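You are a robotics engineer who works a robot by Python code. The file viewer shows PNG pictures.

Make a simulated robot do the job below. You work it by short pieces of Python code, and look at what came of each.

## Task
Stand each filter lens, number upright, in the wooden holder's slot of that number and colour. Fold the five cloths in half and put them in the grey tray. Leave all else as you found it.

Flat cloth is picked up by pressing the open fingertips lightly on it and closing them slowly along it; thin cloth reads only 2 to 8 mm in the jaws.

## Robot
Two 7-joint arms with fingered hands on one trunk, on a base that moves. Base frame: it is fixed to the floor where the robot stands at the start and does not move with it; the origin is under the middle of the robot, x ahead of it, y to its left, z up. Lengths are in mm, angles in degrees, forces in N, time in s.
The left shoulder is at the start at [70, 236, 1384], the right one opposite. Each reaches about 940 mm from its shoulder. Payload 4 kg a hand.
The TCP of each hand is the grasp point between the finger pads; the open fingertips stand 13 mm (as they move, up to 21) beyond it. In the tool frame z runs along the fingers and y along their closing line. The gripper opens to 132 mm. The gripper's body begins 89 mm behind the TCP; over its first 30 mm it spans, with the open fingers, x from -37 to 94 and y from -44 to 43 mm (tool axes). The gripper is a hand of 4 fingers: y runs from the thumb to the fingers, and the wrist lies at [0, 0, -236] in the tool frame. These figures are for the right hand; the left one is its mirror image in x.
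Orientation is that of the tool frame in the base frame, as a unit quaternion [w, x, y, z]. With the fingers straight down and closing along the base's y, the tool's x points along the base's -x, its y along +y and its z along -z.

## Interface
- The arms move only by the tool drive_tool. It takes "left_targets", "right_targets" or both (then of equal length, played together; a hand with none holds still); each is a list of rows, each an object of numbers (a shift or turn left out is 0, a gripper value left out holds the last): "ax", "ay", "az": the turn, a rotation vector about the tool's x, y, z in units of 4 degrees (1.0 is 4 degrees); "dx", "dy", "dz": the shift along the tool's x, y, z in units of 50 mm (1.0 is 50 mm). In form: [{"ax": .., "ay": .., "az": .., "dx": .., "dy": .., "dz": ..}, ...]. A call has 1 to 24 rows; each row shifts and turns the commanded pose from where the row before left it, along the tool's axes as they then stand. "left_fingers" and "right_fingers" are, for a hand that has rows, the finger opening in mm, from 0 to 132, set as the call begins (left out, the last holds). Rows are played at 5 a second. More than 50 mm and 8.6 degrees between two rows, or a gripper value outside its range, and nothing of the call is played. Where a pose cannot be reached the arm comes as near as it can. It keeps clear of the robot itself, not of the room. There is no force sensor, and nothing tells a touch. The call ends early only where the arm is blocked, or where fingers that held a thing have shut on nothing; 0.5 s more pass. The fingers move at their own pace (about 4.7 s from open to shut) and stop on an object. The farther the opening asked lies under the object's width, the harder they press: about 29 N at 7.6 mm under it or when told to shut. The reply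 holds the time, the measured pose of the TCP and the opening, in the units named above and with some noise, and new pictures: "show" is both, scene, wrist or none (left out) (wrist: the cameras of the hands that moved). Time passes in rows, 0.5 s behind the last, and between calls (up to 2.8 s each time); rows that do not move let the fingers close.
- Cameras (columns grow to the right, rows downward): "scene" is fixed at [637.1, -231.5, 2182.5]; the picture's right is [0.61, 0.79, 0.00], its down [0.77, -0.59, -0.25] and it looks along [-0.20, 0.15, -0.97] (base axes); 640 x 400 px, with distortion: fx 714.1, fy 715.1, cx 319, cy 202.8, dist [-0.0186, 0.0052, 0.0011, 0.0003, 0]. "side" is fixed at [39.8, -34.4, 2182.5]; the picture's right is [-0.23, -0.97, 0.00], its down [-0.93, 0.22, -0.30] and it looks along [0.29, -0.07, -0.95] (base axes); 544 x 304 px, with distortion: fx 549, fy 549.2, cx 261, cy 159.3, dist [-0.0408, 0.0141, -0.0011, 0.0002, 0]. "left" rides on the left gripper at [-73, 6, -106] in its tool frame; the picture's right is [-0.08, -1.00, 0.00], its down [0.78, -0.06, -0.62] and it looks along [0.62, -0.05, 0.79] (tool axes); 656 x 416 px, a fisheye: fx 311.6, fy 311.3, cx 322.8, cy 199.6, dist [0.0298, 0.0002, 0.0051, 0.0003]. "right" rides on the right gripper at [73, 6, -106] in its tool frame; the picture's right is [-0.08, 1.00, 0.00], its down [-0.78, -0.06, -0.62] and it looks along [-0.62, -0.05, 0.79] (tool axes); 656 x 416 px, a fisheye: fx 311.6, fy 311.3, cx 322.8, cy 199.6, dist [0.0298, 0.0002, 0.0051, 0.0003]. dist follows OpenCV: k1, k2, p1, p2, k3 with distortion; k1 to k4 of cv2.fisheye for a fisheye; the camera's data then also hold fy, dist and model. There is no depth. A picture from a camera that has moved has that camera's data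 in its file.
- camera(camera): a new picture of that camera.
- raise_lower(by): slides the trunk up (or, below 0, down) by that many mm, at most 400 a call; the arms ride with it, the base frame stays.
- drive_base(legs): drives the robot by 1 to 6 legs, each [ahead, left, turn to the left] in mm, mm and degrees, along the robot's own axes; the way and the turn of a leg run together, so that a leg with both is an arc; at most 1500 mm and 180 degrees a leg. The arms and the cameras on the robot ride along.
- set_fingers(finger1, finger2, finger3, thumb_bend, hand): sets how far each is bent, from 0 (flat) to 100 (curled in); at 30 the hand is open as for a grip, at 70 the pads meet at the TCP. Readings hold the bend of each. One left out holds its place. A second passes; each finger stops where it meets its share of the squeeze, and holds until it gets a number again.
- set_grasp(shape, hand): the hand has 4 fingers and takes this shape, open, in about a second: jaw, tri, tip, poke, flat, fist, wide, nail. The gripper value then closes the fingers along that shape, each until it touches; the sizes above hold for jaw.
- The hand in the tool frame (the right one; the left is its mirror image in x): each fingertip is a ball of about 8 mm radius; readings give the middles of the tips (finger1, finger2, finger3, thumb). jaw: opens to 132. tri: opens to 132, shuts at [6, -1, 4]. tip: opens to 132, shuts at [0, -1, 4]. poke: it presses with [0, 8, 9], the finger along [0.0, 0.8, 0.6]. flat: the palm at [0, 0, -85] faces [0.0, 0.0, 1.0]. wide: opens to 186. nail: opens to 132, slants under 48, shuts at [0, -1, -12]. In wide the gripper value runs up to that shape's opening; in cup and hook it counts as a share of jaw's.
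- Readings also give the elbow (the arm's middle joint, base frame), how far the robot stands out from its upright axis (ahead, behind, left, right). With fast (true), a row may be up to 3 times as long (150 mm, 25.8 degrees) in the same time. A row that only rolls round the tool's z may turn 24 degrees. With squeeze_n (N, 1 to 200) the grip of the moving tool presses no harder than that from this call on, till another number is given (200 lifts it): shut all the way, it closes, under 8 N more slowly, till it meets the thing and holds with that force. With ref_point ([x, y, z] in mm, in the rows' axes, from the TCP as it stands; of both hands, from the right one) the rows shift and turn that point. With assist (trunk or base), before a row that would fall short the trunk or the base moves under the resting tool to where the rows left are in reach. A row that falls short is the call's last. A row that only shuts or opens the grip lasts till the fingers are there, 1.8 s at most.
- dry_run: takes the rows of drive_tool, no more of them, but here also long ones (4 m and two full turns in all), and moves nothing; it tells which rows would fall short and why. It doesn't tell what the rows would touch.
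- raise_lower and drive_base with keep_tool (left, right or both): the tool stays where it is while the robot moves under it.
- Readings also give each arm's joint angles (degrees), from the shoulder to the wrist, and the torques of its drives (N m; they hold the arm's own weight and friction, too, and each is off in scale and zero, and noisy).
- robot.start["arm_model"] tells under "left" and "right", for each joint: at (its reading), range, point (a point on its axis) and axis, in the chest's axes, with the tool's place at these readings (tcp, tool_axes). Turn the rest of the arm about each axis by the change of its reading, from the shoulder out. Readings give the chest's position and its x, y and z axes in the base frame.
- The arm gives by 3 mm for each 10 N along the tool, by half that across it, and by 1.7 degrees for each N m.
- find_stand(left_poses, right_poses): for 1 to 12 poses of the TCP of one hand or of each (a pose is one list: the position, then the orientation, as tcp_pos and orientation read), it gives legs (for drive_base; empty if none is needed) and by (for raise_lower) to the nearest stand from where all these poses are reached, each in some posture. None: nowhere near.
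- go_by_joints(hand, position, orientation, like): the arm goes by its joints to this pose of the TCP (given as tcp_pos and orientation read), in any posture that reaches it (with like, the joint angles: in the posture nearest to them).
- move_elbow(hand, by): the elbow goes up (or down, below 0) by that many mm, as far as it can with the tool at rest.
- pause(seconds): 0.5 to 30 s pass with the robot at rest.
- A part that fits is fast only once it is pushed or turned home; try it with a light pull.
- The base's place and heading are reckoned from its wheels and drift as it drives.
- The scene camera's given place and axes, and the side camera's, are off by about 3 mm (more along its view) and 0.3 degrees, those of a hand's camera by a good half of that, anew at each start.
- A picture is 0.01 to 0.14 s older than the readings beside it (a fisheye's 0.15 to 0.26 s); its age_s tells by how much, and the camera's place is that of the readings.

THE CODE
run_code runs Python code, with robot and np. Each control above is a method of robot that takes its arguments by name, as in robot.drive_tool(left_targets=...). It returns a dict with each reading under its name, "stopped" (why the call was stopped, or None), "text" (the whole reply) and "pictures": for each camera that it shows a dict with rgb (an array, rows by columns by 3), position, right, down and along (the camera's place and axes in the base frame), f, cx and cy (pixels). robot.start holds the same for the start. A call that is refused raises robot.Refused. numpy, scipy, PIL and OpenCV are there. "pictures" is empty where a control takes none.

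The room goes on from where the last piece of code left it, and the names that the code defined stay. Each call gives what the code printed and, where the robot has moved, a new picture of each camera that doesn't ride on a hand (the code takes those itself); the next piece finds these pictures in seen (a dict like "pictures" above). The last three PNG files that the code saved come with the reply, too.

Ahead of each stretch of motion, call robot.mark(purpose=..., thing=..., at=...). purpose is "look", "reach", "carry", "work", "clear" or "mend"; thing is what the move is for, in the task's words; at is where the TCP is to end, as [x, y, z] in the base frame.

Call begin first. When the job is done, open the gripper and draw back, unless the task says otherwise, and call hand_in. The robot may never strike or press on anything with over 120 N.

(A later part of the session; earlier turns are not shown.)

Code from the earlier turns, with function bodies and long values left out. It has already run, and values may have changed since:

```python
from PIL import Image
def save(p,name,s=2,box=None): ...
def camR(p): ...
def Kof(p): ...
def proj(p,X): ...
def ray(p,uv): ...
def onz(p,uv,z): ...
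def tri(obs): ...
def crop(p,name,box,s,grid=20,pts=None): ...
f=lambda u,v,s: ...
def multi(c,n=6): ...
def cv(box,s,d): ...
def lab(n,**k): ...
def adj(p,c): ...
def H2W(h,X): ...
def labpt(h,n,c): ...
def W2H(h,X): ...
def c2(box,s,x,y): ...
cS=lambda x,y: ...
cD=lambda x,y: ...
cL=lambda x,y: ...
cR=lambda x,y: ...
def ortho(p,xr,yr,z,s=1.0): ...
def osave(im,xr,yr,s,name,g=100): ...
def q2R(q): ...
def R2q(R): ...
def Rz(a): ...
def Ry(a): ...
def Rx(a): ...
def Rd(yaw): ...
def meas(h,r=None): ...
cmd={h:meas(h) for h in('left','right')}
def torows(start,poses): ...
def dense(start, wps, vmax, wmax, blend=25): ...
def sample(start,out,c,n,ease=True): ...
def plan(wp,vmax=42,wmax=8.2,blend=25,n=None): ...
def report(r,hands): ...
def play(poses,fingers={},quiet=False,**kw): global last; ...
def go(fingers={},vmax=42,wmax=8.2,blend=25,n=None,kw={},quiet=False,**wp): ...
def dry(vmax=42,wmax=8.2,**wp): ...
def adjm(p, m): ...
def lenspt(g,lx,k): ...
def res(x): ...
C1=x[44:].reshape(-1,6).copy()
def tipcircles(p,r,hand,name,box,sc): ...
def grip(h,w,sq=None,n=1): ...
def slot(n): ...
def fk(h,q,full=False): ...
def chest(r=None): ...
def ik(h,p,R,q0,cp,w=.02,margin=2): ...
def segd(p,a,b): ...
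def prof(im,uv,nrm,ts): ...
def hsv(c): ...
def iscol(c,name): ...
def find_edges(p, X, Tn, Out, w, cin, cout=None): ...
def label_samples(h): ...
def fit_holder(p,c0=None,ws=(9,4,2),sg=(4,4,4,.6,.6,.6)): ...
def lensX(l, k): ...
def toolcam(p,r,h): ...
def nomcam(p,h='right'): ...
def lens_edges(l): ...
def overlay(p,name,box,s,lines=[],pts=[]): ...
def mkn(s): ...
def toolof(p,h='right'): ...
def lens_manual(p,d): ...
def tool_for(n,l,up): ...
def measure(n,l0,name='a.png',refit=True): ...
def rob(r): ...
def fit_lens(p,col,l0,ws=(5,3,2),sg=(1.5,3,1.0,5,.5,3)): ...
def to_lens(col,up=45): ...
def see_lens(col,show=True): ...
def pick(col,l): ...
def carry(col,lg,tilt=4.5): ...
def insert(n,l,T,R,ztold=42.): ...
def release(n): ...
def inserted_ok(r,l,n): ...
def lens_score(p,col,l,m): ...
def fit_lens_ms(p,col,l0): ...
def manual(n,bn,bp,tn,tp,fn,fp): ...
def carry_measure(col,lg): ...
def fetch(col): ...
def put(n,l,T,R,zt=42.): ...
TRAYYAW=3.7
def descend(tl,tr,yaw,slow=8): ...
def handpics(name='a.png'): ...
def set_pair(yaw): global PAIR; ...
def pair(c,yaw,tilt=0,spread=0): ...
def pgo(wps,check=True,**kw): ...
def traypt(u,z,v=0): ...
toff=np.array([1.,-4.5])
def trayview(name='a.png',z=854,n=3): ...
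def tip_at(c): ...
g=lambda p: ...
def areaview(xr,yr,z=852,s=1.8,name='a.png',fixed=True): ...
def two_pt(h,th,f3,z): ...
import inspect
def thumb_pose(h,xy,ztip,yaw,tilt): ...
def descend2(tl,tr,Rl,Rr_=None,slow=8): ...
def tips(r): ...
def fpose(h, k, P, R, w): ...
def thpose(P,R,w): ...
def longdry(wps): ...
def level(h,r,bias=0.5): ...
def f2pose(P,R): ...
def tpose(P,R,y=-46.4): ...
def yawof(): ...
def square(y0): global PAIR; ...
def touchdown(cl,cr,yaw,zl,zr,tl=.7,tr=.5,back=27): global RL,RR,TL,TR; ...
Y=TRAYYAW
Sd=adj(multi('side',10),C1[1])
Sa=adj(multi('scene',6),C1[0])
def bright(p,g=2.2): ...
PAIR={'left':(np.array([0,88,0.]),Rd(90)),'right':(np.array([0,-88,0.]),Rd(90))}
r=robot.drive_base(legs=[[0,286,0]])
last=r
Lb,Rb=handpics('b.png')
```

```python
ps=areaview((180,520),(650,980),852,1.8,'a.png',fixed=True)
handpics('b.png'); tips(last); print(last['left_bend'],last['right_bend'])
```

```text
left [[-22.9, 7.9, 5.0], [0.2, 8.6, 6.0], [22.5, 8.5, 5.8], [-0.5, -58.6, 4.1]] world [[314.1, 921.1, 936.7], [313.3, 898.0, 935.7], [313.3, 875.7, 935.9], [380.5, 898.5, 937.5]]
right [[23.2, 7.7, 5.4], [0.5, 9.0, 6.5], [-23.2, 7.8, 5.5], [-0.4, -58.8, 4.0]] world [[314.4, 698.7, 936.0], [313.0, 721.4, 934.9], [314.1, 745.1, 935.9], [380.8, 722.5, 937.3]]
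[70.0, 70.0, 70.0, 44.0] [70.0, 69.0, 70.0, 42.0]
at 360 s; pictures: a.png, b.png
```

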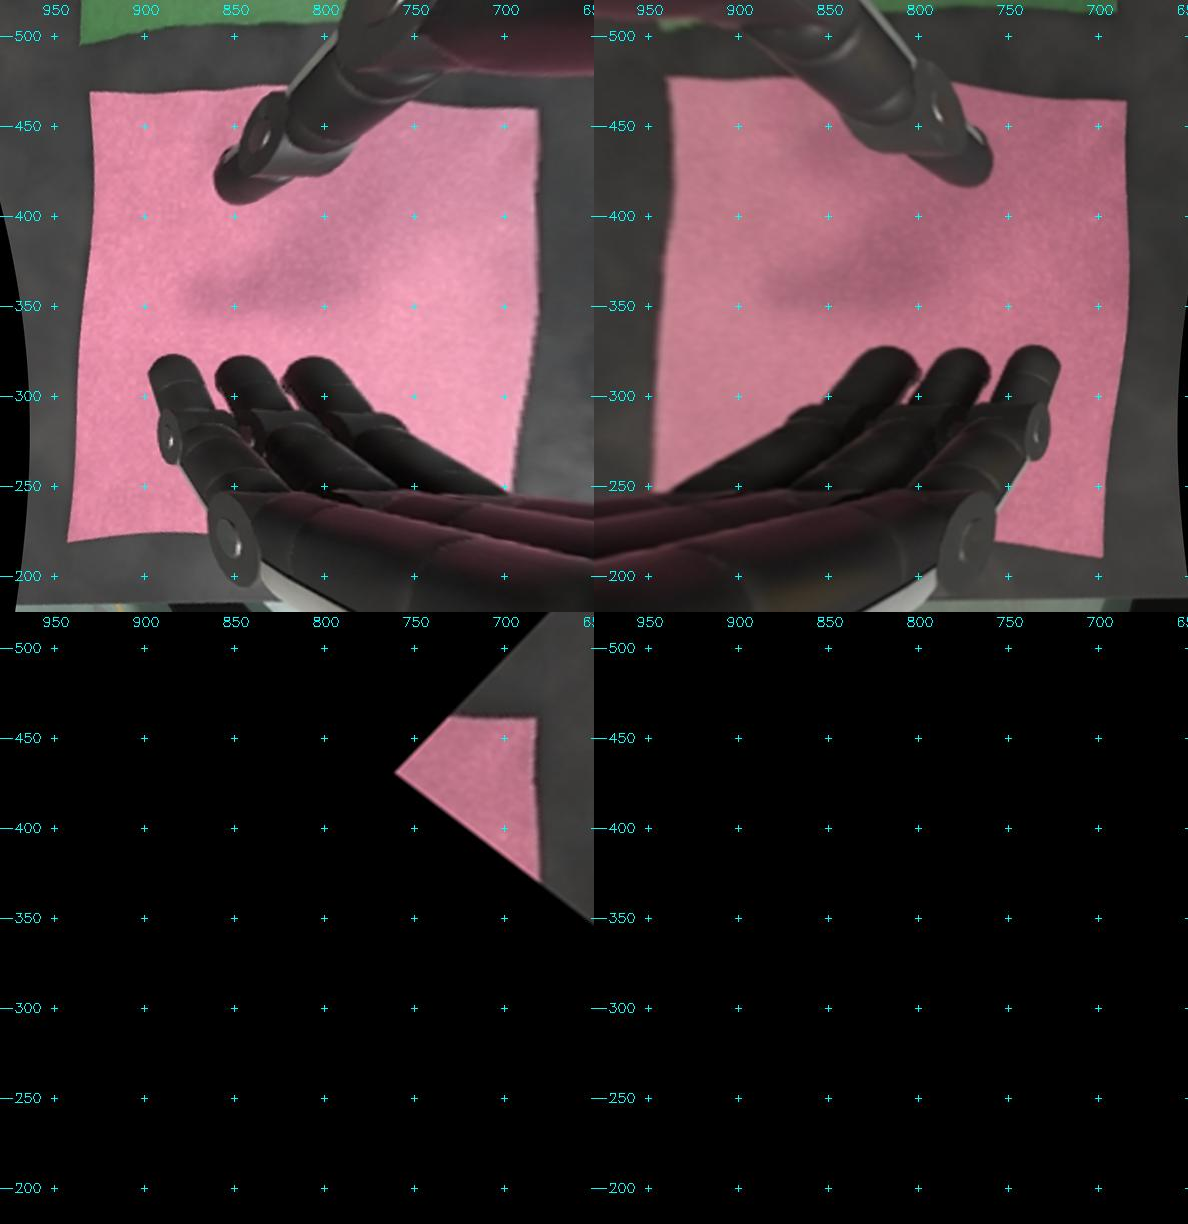

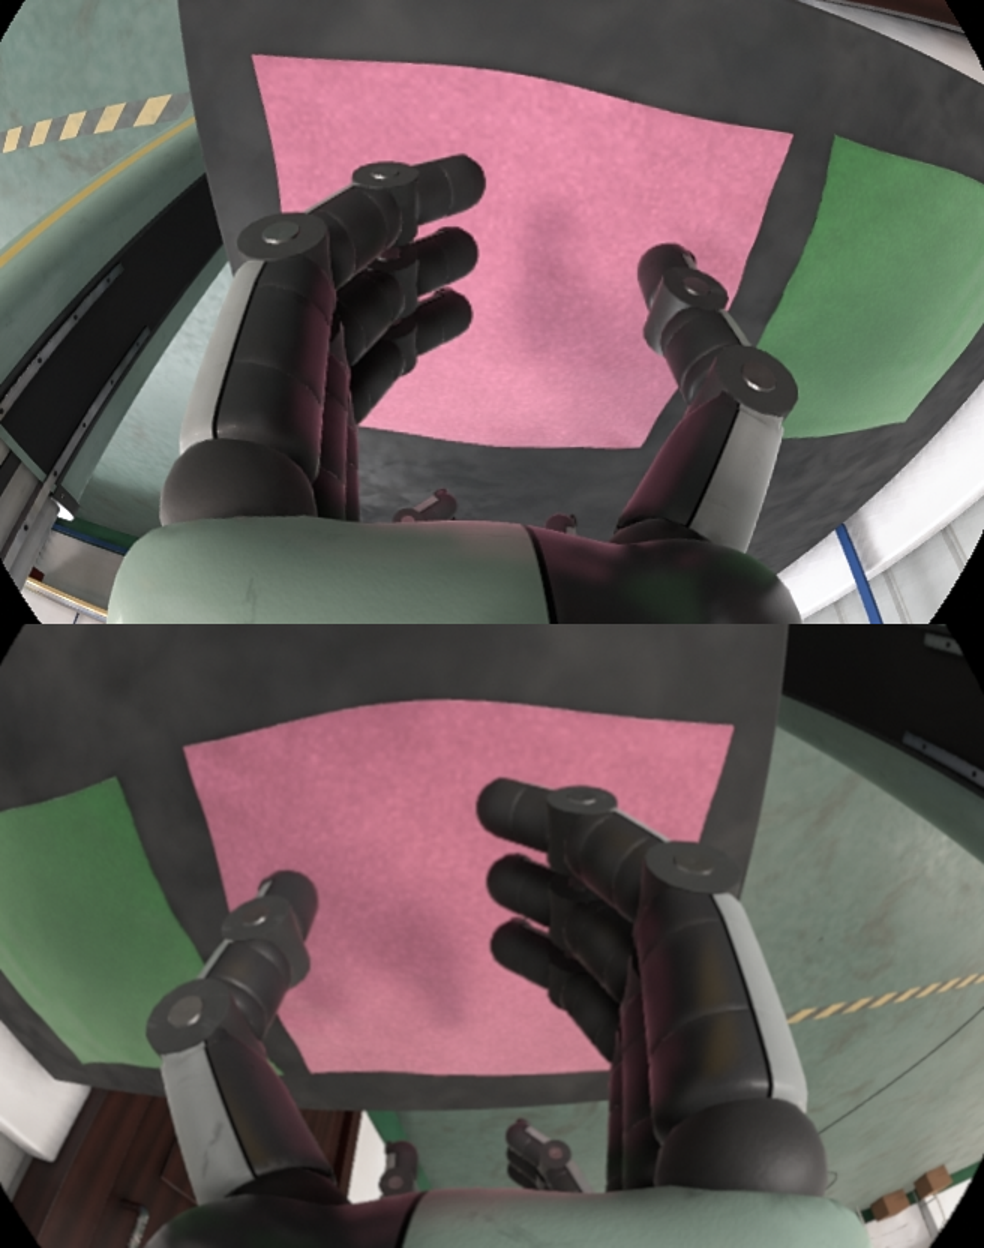

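```python
robot.mark(purpose='reach',thing='pink cloth',at=[314,810,863])
r=touchdown((345.5,899),(339,720),-2.5,863.7,861.8,back=28)
ps=areaview((180,520),(650,980),852,1.8,'a.png',fixed=False)
```

```text
left t 361.3 pos [316.9 899.9 867.5] err [-0.63 -0.32  3.8 ] [ 0.14 -0.22 -0.09] w 55.8 J [88.0, 47.6, -125.1, 130.2, -61.6, -23.3, -16.0]
right t 361.3 pos [310.2 720.7 865.2] err [-0.83 -0.52  3.4 ] [-0.01 -0.18  0.07] w 54.7 J [85.0, -2.3, -116.6, 109.1, -66.2, -12.9, 22.6]
left [[-23.2, 7.0, 5.2], [-0.4, 8.9, 4.7], [22.5, 8.5, 5.8], [-0.5, -60.1, 3.7]] world [[310.9, 923.4, 862.4], [308.0, 900.7, 862.9], [307.3, 877.8, 861.7], [376.9, 897.7, 863.3]]
right [[23.2, 5.6, 5.1], [-0.6, 7.0, 4.3], [-23.5, 6.7, 6.0], [-0.4, -58.8, 4.0]] world [[303.6, 697.8, 860.1], [303.2, 721.6, 860.9], [304.5, 744.5, 859.2], [368.9, 718.6, 860.9]]
at 361 s; pictures: scene, side, a.png
```

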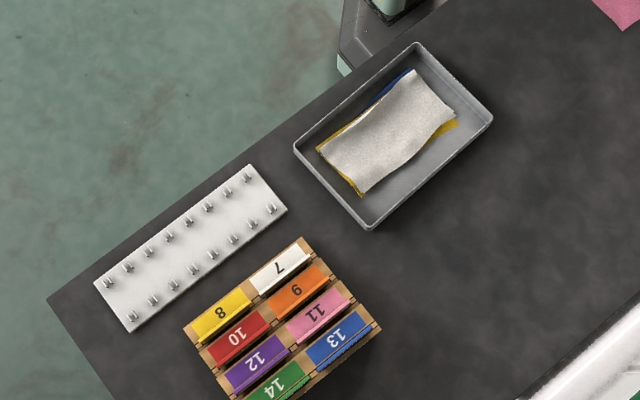

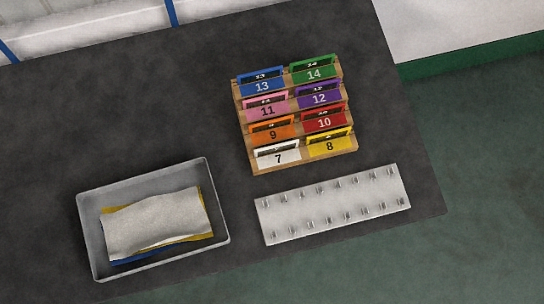

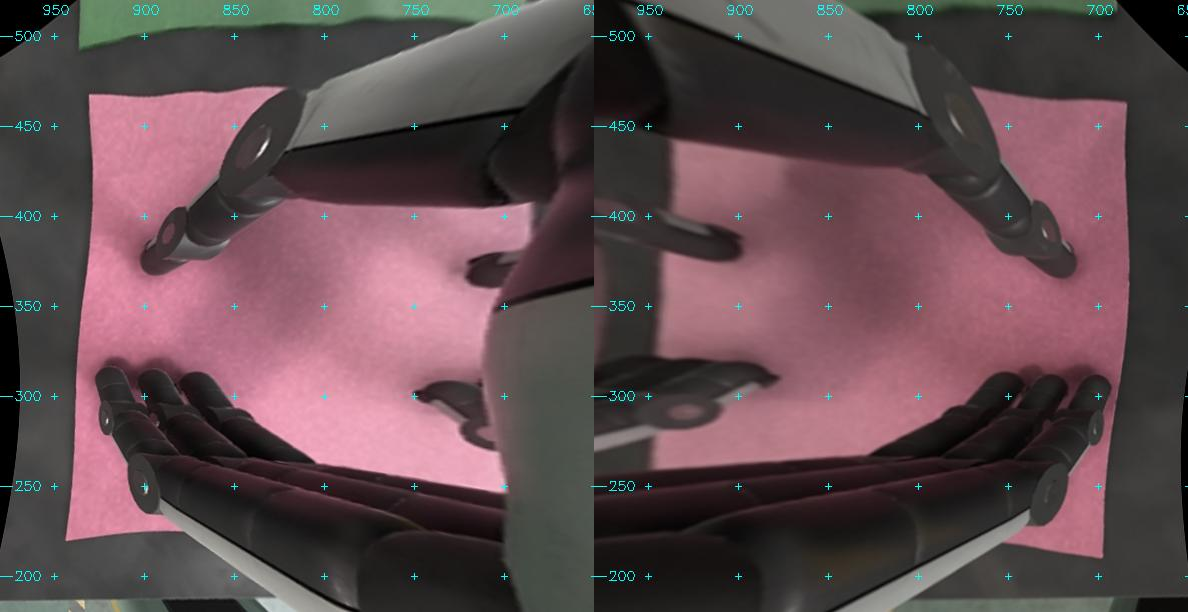

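```python
robot.mark(purpose='work',thing='pink cloth',at=[314,810,863])
last=robot.set_fingers(thumb_bend=57,hand='left')
last=robot.set_fingers(thumb_bend=57,hand='right')
report(last,['left','right']); tips(last)
ps=areaview((180,520),(650,980),852,1.8,'a.png',fixed=False); Lb,Rb=handpics('b.png')
```

```text
left t 363.1 pos [318.6 899.6 868.2] err [ 1.07 -0.62  4.5 ] [ 0.14 -0.54 -0.01] w 37.1 J [88.1, 47.6, -125.0, 130.3, -61.6, -23.6, -15.9]
right t 363.1 pos [311.2 720.9 865.7] err [ 0.17 -0.32  3.9 ] [-0.02 -0.34  0.07] w 34.9 J [85.1, -2.3, -116.5, 109.2, -66.3, -13.0, 22.7]
left [[-22.9, 9.1, 5.1], [-0.1, 9.2, 6.4], [22.5, 8.5, 5.8], [0.0, -38.2, 4.6]] world [[310.5, 922.9, 863.2], [309.4, 900.1, 861.8], [309.1, 877.5, 862.4], [356.8, 897.9, 863.5]]
right [[22.6, 7.2, 5.0], [0.0, 6.9, 4.9], [-23.0, 8.1, 4.7], [-0.3, -37.0, 3.9]] world [[303.0, 698.6, 860.7], [304.3, 721.2, 860.8], [304.1, 744.2, 861.0], [348.2, 719.6, 861.7]]
at 363 s; pictures: scene, side, a.png, b.png
```

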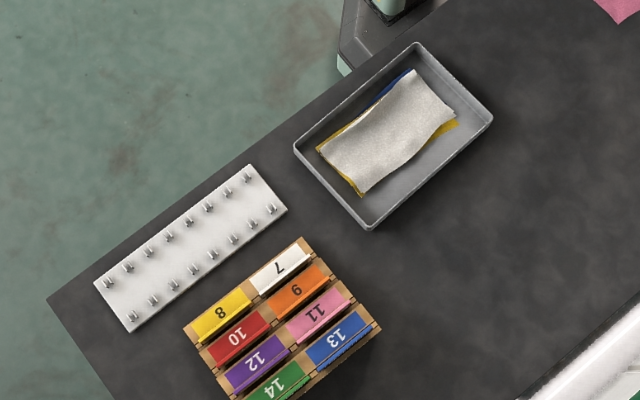

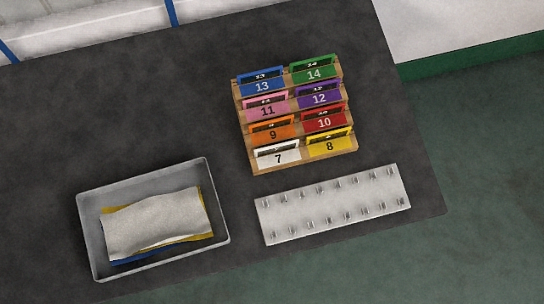

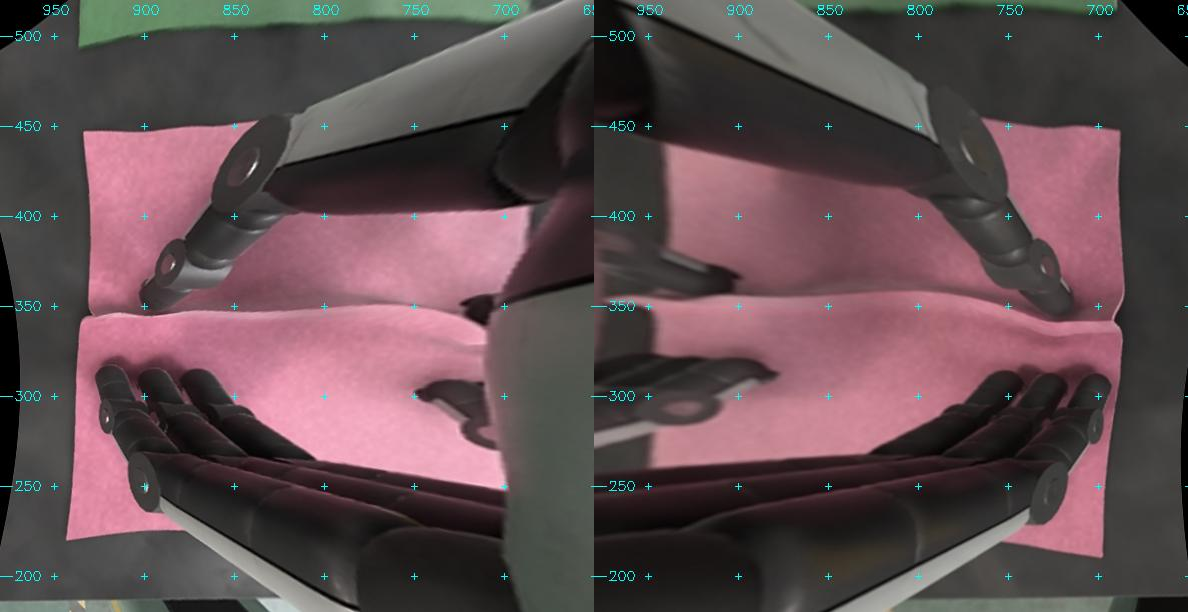

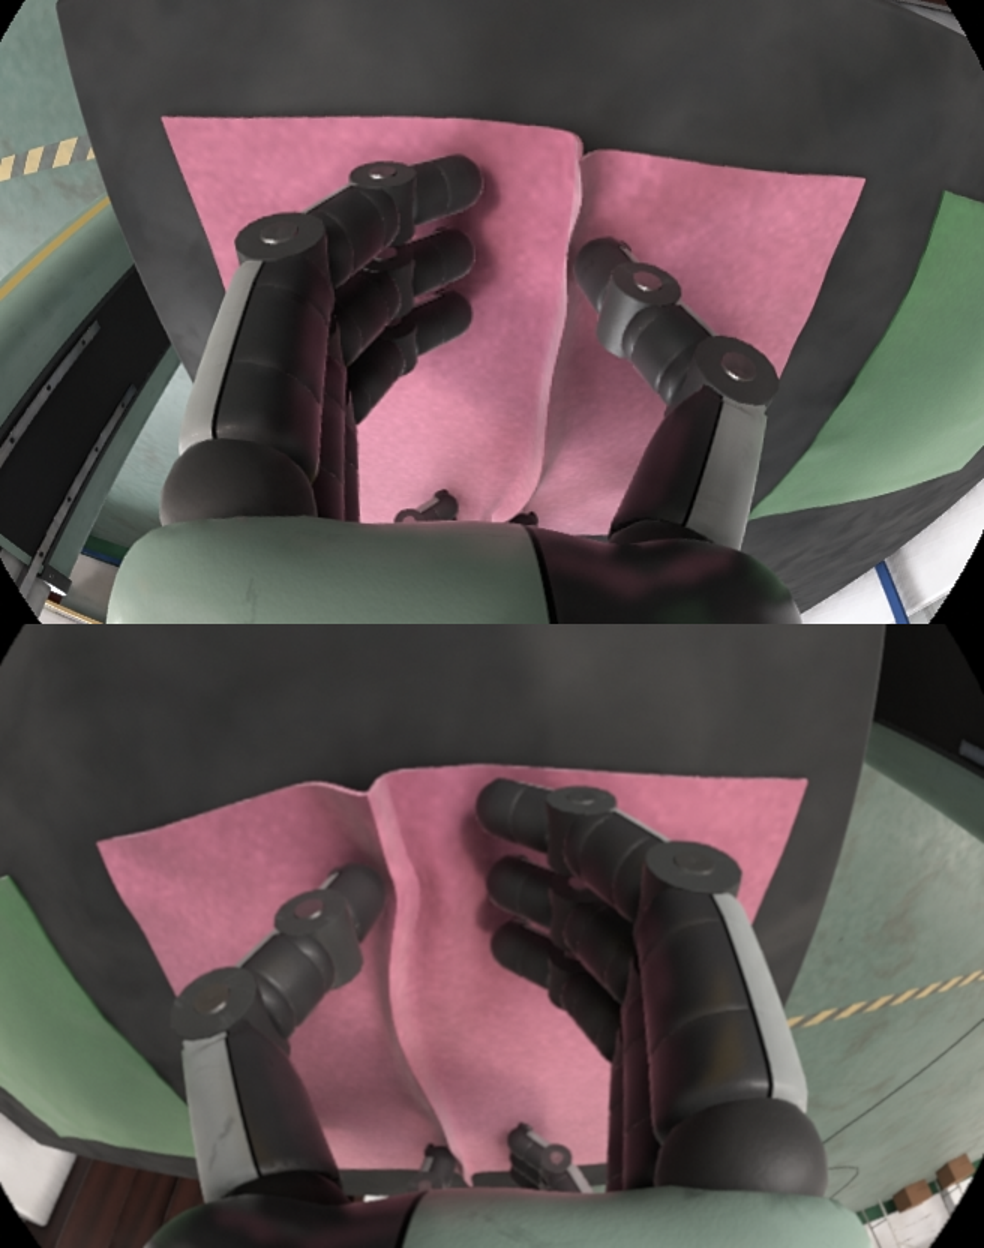

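```python
Lb=multi('left',6);Rb=multi('right',6)
crop(Lb,'a.png',(270,60,470,260),5); crop(Rb,'b.png',(180,70,380,270),5)
# other-hand views
crop(Lb,'t1.png',(250,280,400,360),6); crop(Rb,'t2.png',(250,300,400,380),6)
Image.fromarray(np.vstack([np.array(Image.open('t1.png')),np.array(Image.open('t2.png'))])).save('c.png')
import os; os.remove('t1.png'); os.remove('t2.png')
```

```text
at 363 s; pictures: a.png, b.png, c.png
```

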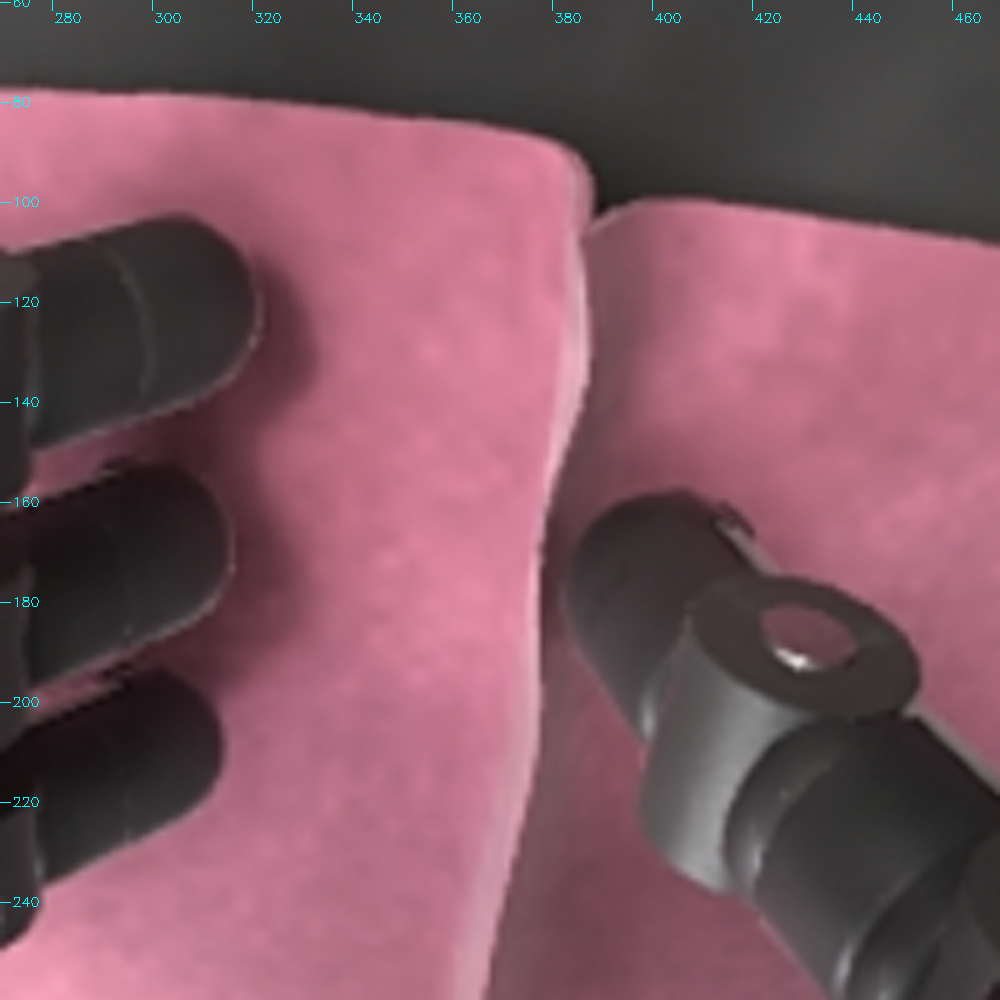

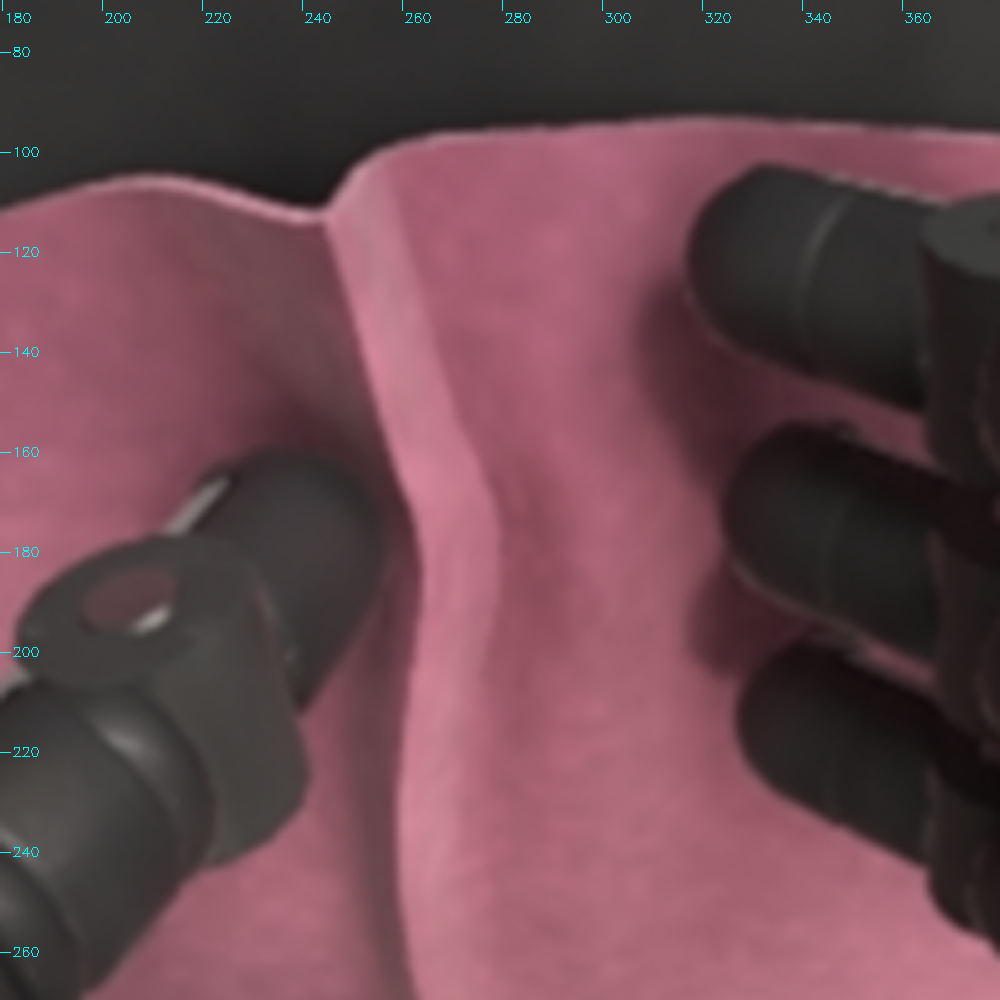

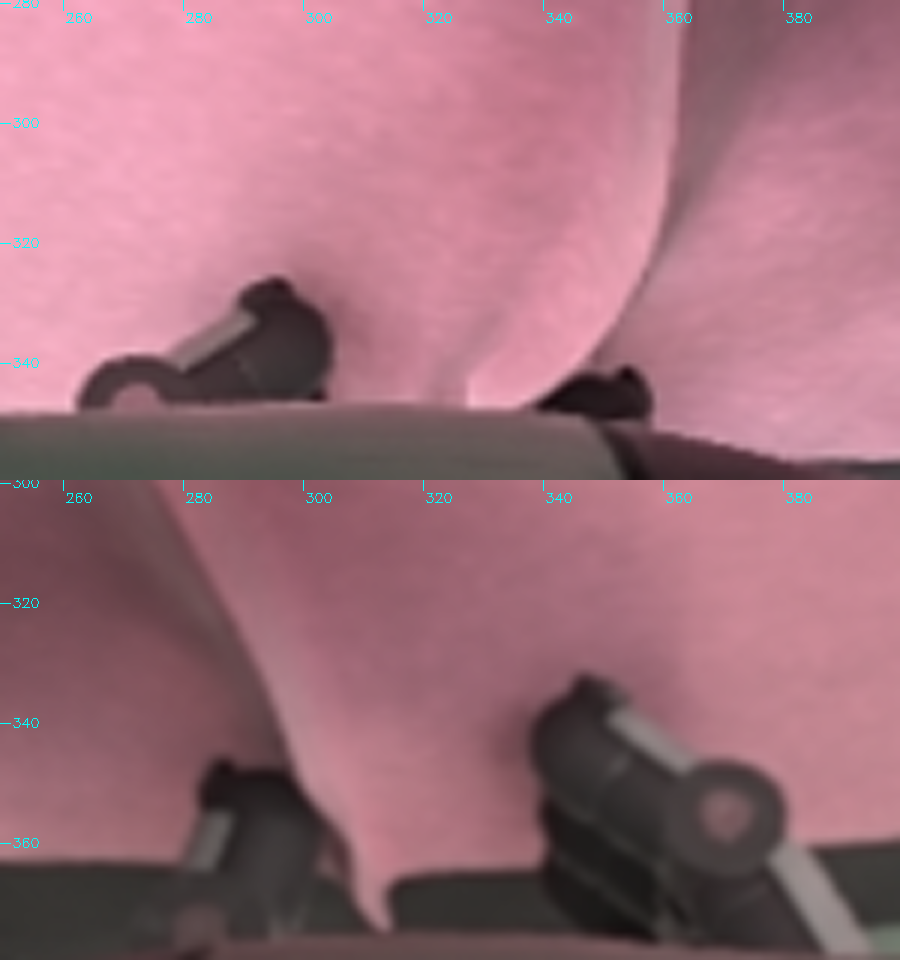

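```python
last=robot.set_fingers(thumb_bend=64,hand='left')
last=robot.set_fingers(thumb_bend=64,hand='right')
report(last,['left','right']); tips(last)
ps=areaview((180,520),(650,980),852,1.8,'c.png',fixed=False)
Lb=multi('left',4);Rb=multi('right',4)
crop(Lb,'a.png',(270,60,470,260),4); crop(Rb,'b.png',(180,70,380,270),4)
```

```text
left t 365.3 pos [323.3 899.2 869. ] err [ 5.77 -1.02  5.3 ] [-0.13 -1.59  0.07] w 30.2 J [88.2, 47.9, -124.9, 130.6, -61.3, -24.6, -15.9]
right t 365.3 pos [310.6 720.8 865.4] err [-0.43 -0.42  3.6 ] [-0.01 -0.01  0.07] w 18.0 J [85.0, -2.3, -116.5, 109.2, -66.3, -12.8, 22.7]
left [[-23.8, 8.1, 5.0], [0.0, 8.1, 6.3], [22.5, 8.5, 5.8], [0.1, -29.9, 5.1]] world [[316.3, 923.3, 863.8], [315.3, 899.5, 862.6], [313.9, 877.1, 863.1], [353.2, 897.8, 864.4]]
right [[22.5, 7.1, 4.9], [1.1, 7.9, 5.6], [-23.2, 7.4, 4.8], [-0.2, -16.6, 2.3]] world [[302.5, 698.6, 860.6], [302.6, 720.0, 859.9], [304.2, 744.3, 860.7], [327.2, 720.3, 863.0]]
at 365 s; pictures: scene, side, c.png, a.png, b.png
```

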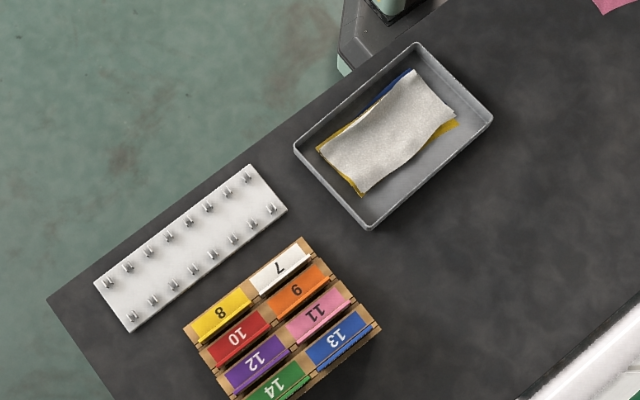

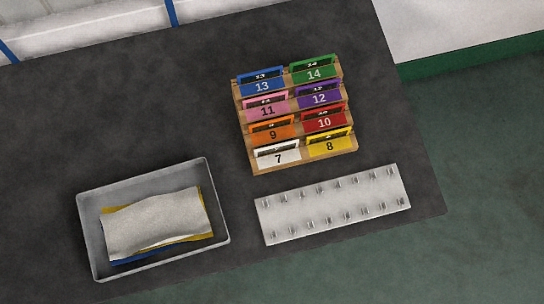

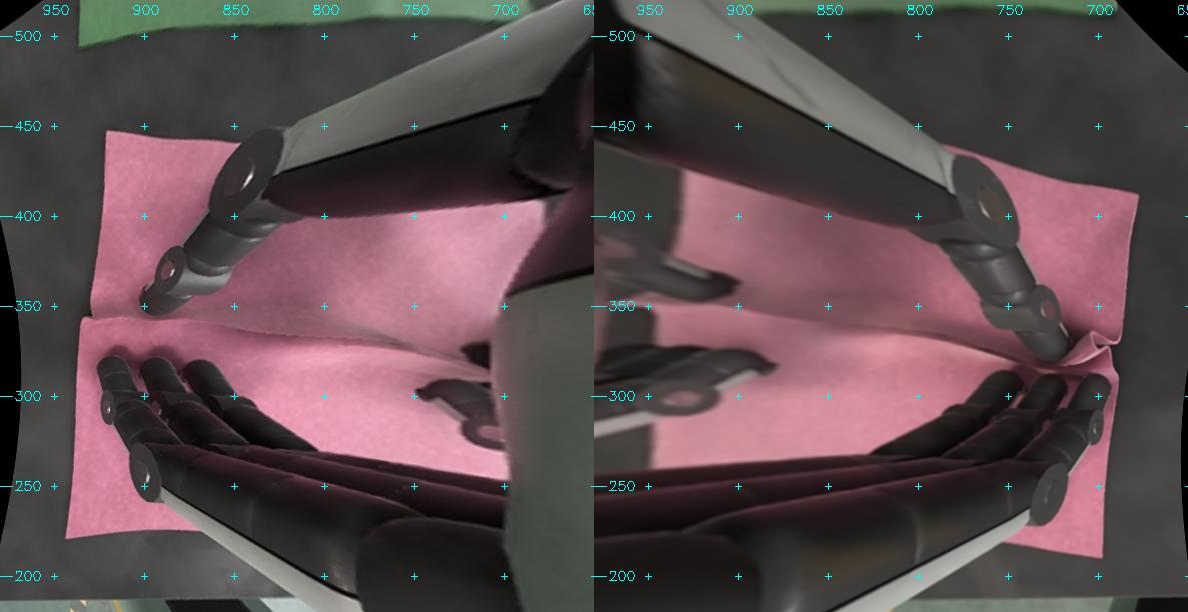

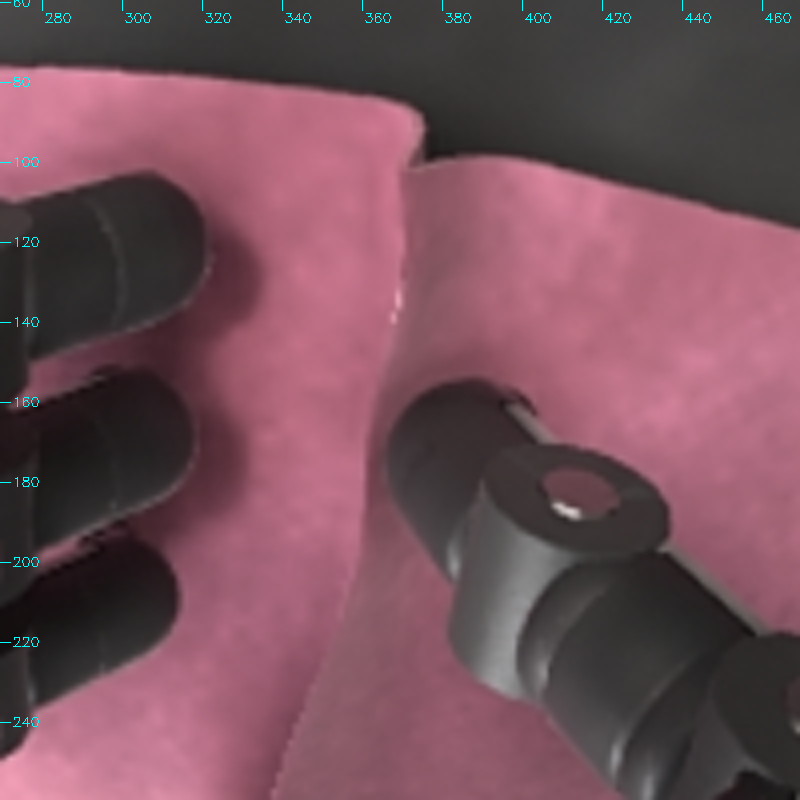

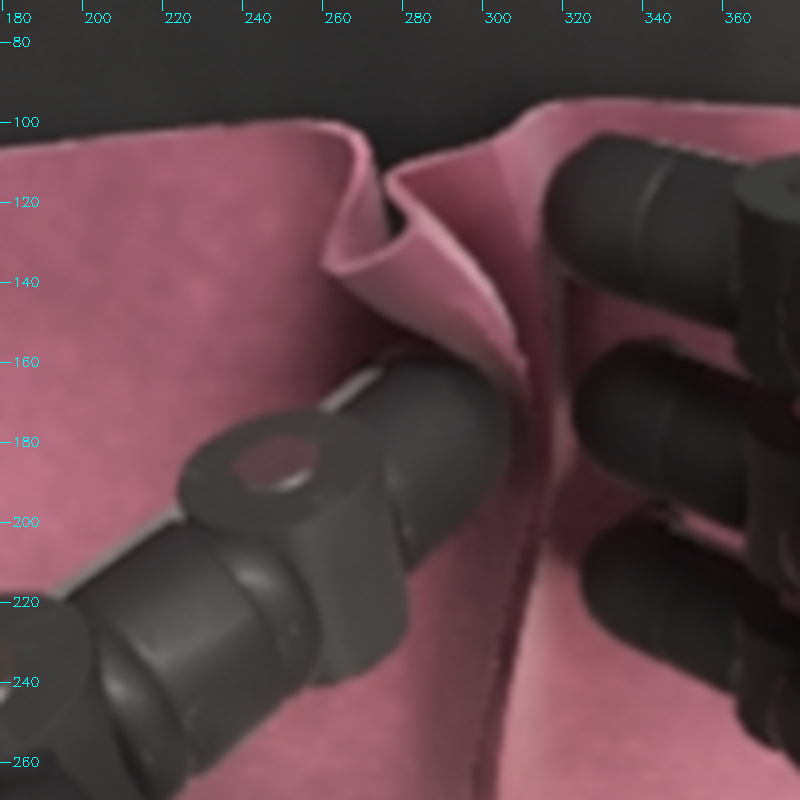

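```python
last=robot.set_fingers(thumb_bend=73,hand='left')
last=robot.set_fingers(thumb_bend=73,hand='right')
report(last,['left','right']); tips(last)
ps=areaview((180,520),(650,980),852,1.8,'c.png',fixed=False)
Lb=multi('left',4);Rb=multi('right',4)
crop(Lb,'a.png',(250,60,450,260),4); crop(Rb,'b.png',(200,70,400,270),4)
```

```text
left t 367.2 pos [321.2 899.1 867.9] err [ 3.67 -1.12  4.2 ] [-0.03 -0.54  0.07] w 14.8 J [88.1, 47.6, -124.9, 130.2, -61.5, -23.6, -16.0]
right t 367.2 pos [312.7 720.9 865.8] err [ 1.67 -0.32  4.  ] [ 0.06 -0.26  0.07] w 13.3 J [85.1, -2.3, -116.5, 109.2, -66.4, -13.0, 22.8]
left [[-23.8, 8.1, 5.0], [0.1, 7.8, 5.1], [22.5, 8.5, 5.8], [0.4, -11.5, 2.7]] world [[314.1, 923.2, 862.9], [313.4, 899.3, 862.8], [311.7, 877.0, 862.1], [332.7, 898.2, 865.2]]
right [[22.5, 7.9, 4.7], [-0.3, 9.7, 4.9], [-22.9, 8.2, 5.4], [-0.4, -8.9, 3.8]] world [[303.8, 698.8, 861.1], [303.0, 721.6, 860.9], [305.5, 744.1, 860.5], [321.6, 720.9, 862.0]]
at 367 s; pictures: scene, side, c.png, a.png, b.png
```

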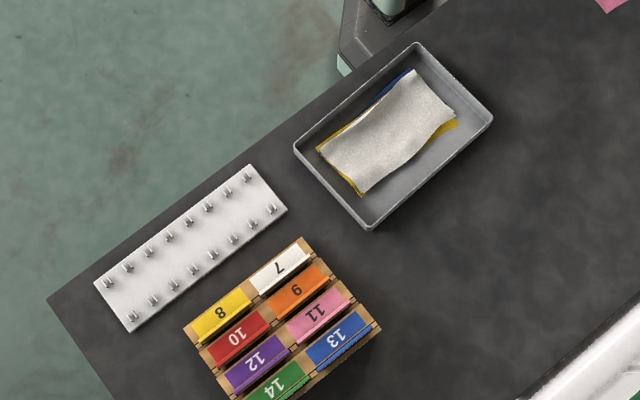

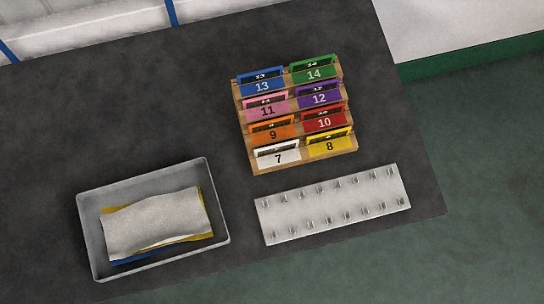

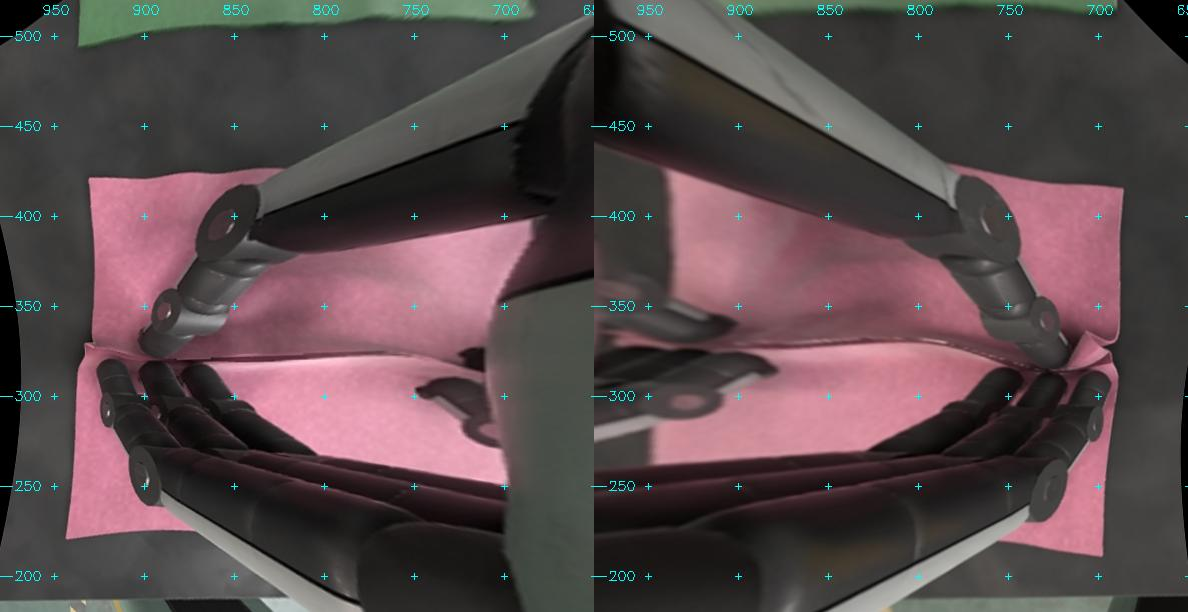

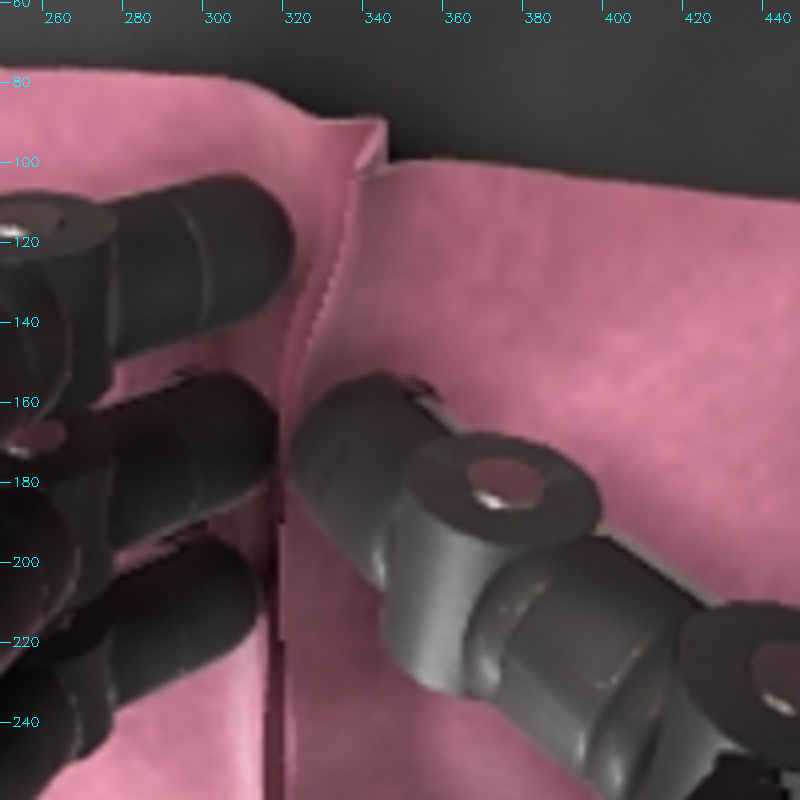

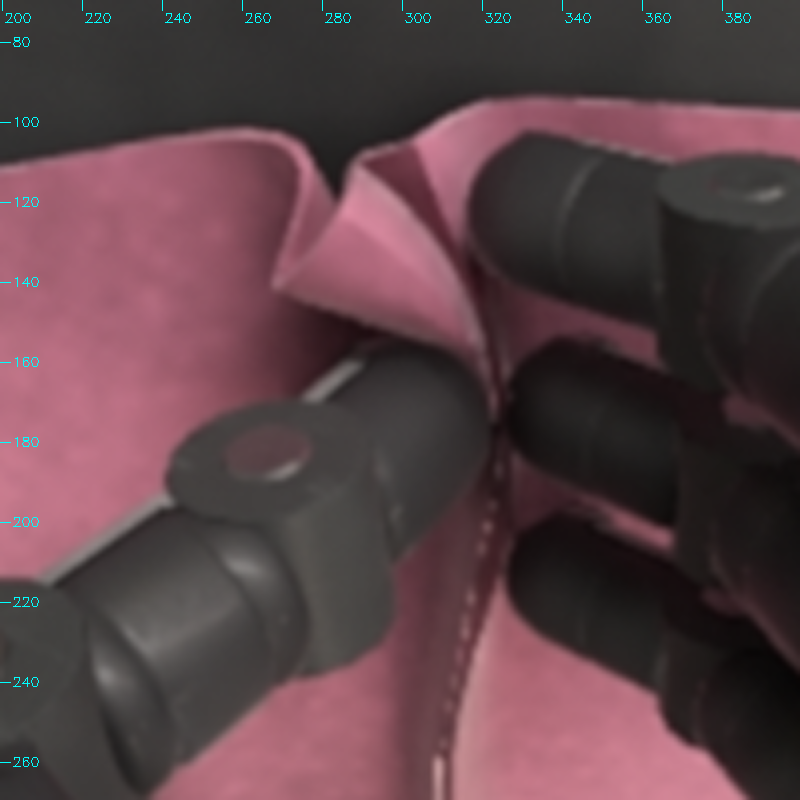

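```python
y0=yawof(); c=set_pair(y0); square(y0); print(y0,c,PAIR['left'][0])
robot.mark(purpose='carry',thing='pink cloth',at=list(np.round(c+[8,0,45])))
r=pgo([pair(c+[8,0,45],y0,0,1)],vmax=20); tips(r)
Lb,Rb=handpics('b.png')
```

```text
-2.079659224777347 [314.28 810.72 862.75] [ 0.   89.56  1.  ]
left t 369.1 pos [326.1 899.  908.7] err [ 0.56 -1.72 -0.05] [-0.   -0.16 -0.03] w 13.0 J [93.4, 48.9, -122.1, 134.6, -66.6, -18.8, -11.3]
right t 369.1 pos [319.2 719.5 906.5] err [ 0.19 -1.22 -0.25] [-0.24 -0.08  0.13] w 11.5 J [89.5, -1.1, -112.3, 113.0, -69.8, -9.2, 24.9]
left [[-23.8, 8.1, 5.0], [-0.5, 10.0, 5.9], [22.5, 8.5, 5.8], [-0.4, -6.5, 2.1]] world [[318.9, 923.1, 903.7], [316.1, 899.9, 902.8], [316.8, 876.8, 902.9], [332.6, 899.2, 906.6]]
right [[22.5, 7.9, 4.7], [-0.4, 11.5, 7.0], [-22.9, 8.2, 5.4], [-0.1, -5.8, 4.1]] world [[310.5, 697.3, 901.9], [307.7, 720.3, 899.5], [311.8, 742.6, 901.0], [325.0, 719.4, 902.4]]
at 369 s; pictures: scene, side, b.png
```

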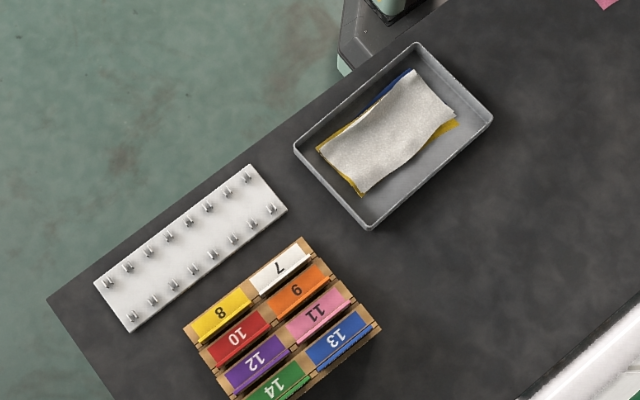

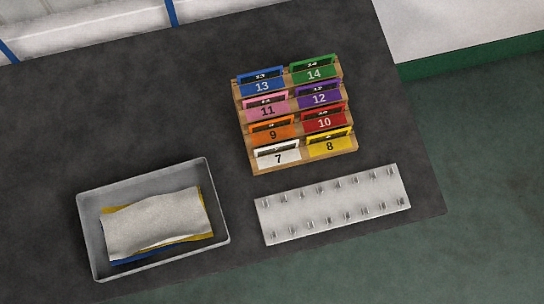

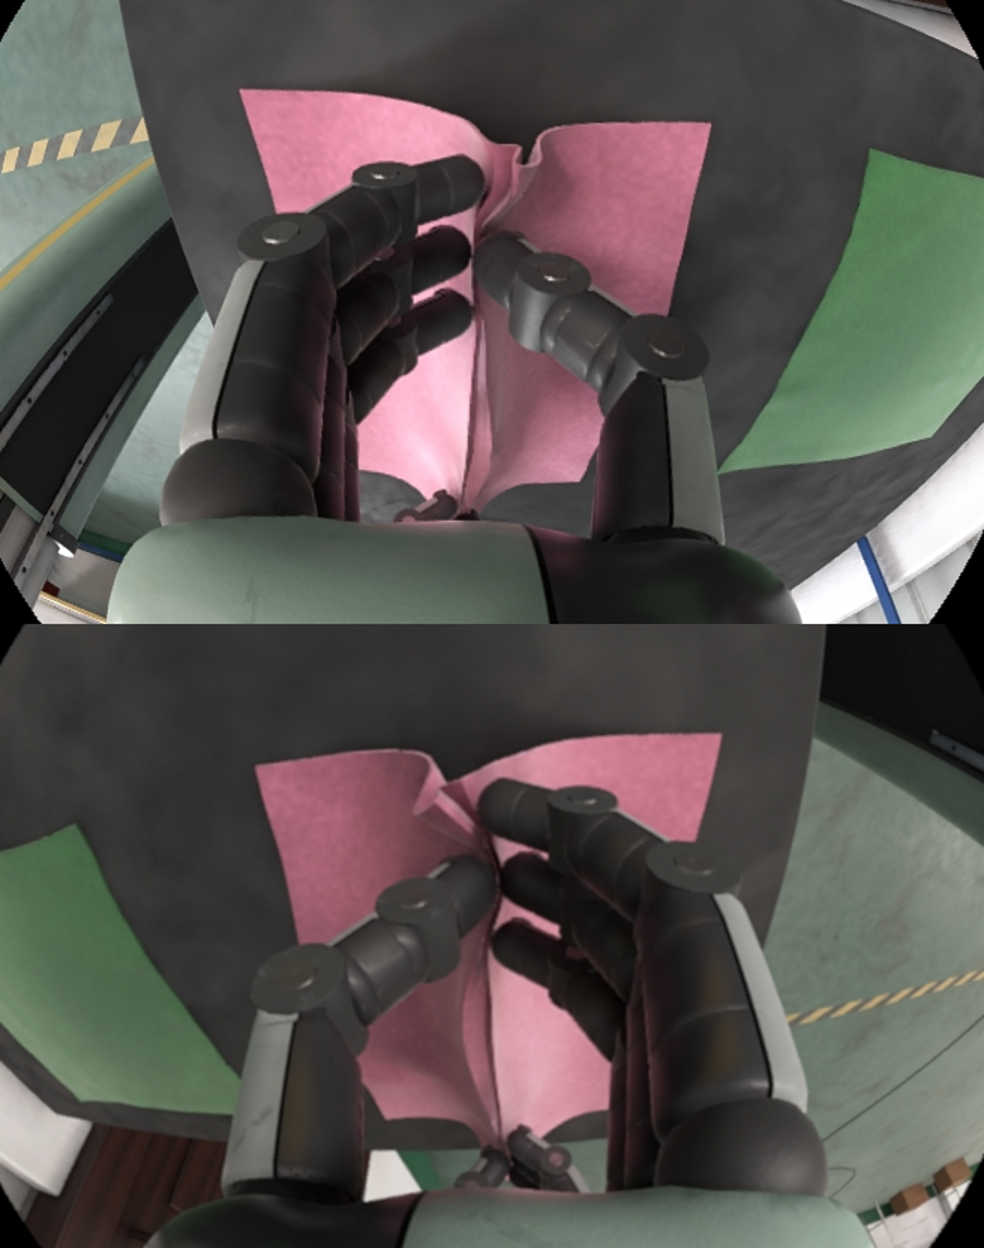

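```python
robot.mark(purpose='carry',thing='pink cloth',at=list(np.round(traypt(66,1015))))
r=pgo([pair(c+[30,0,105],y0,0,2),pair(np.array([410,c[1],1015.]),TRAYYAW-2,0,2)],vmax=30,blend=25); tips(r)
Lb,Rb=handpics('b.png')
print(traypt(66,1015), toff, r['robot x, y, heading'], r['chest position'])
```

```text
left t 370.9 pos [ 407.9  898.4 1016.5] err [ 0.59 -2.84  0.5 ] [ 0.08 -0.24 -0.08] w 12.6 J [110.3, 47.8, -116.6, 128.7, -72.9, 3.1, -10.4]
right t 370.9 pos [ 413.   718.9 1013.8] err [ 0.31 -1.3  -0.2 ] [-0.08  0.08 -0.08] w 11.5 J [104.9, 3.7, -107.7, 106.4, -70.0, 9.6, 10.9]
left [[-23.8, 8.1, 5.0], [-0.5, 10.0, 5.9], [22.5, 8.5, 5.8], [-0.4, -6.5, 2.1]] world [[399.2, 922.0, 1011.5], [397.9, 898.6, 1010.6], [400.1, 875.7, 1010.6], [414.4, 899.0, 1014.4]]
right [[22.5, 7.9, 4.7], [-0.4, 11.5, 7.0], [-22.9, 8.2, 5.4], [-0.6, -4.7, 4.5]] world [[405.7, 696.2, 1009.1], [401.5, 719.0, 1006.8], [404.1, 741.6, 1008.4], [417.7, 719.6, 1009.3]]
[ 417.86  162.26 1015.  ] [ 1.  -4.5] [-0.6, 673.8, 0.3] [0.5, 675.0, 1338.4]
at 371 s; pictures: scene, side, b.png
```

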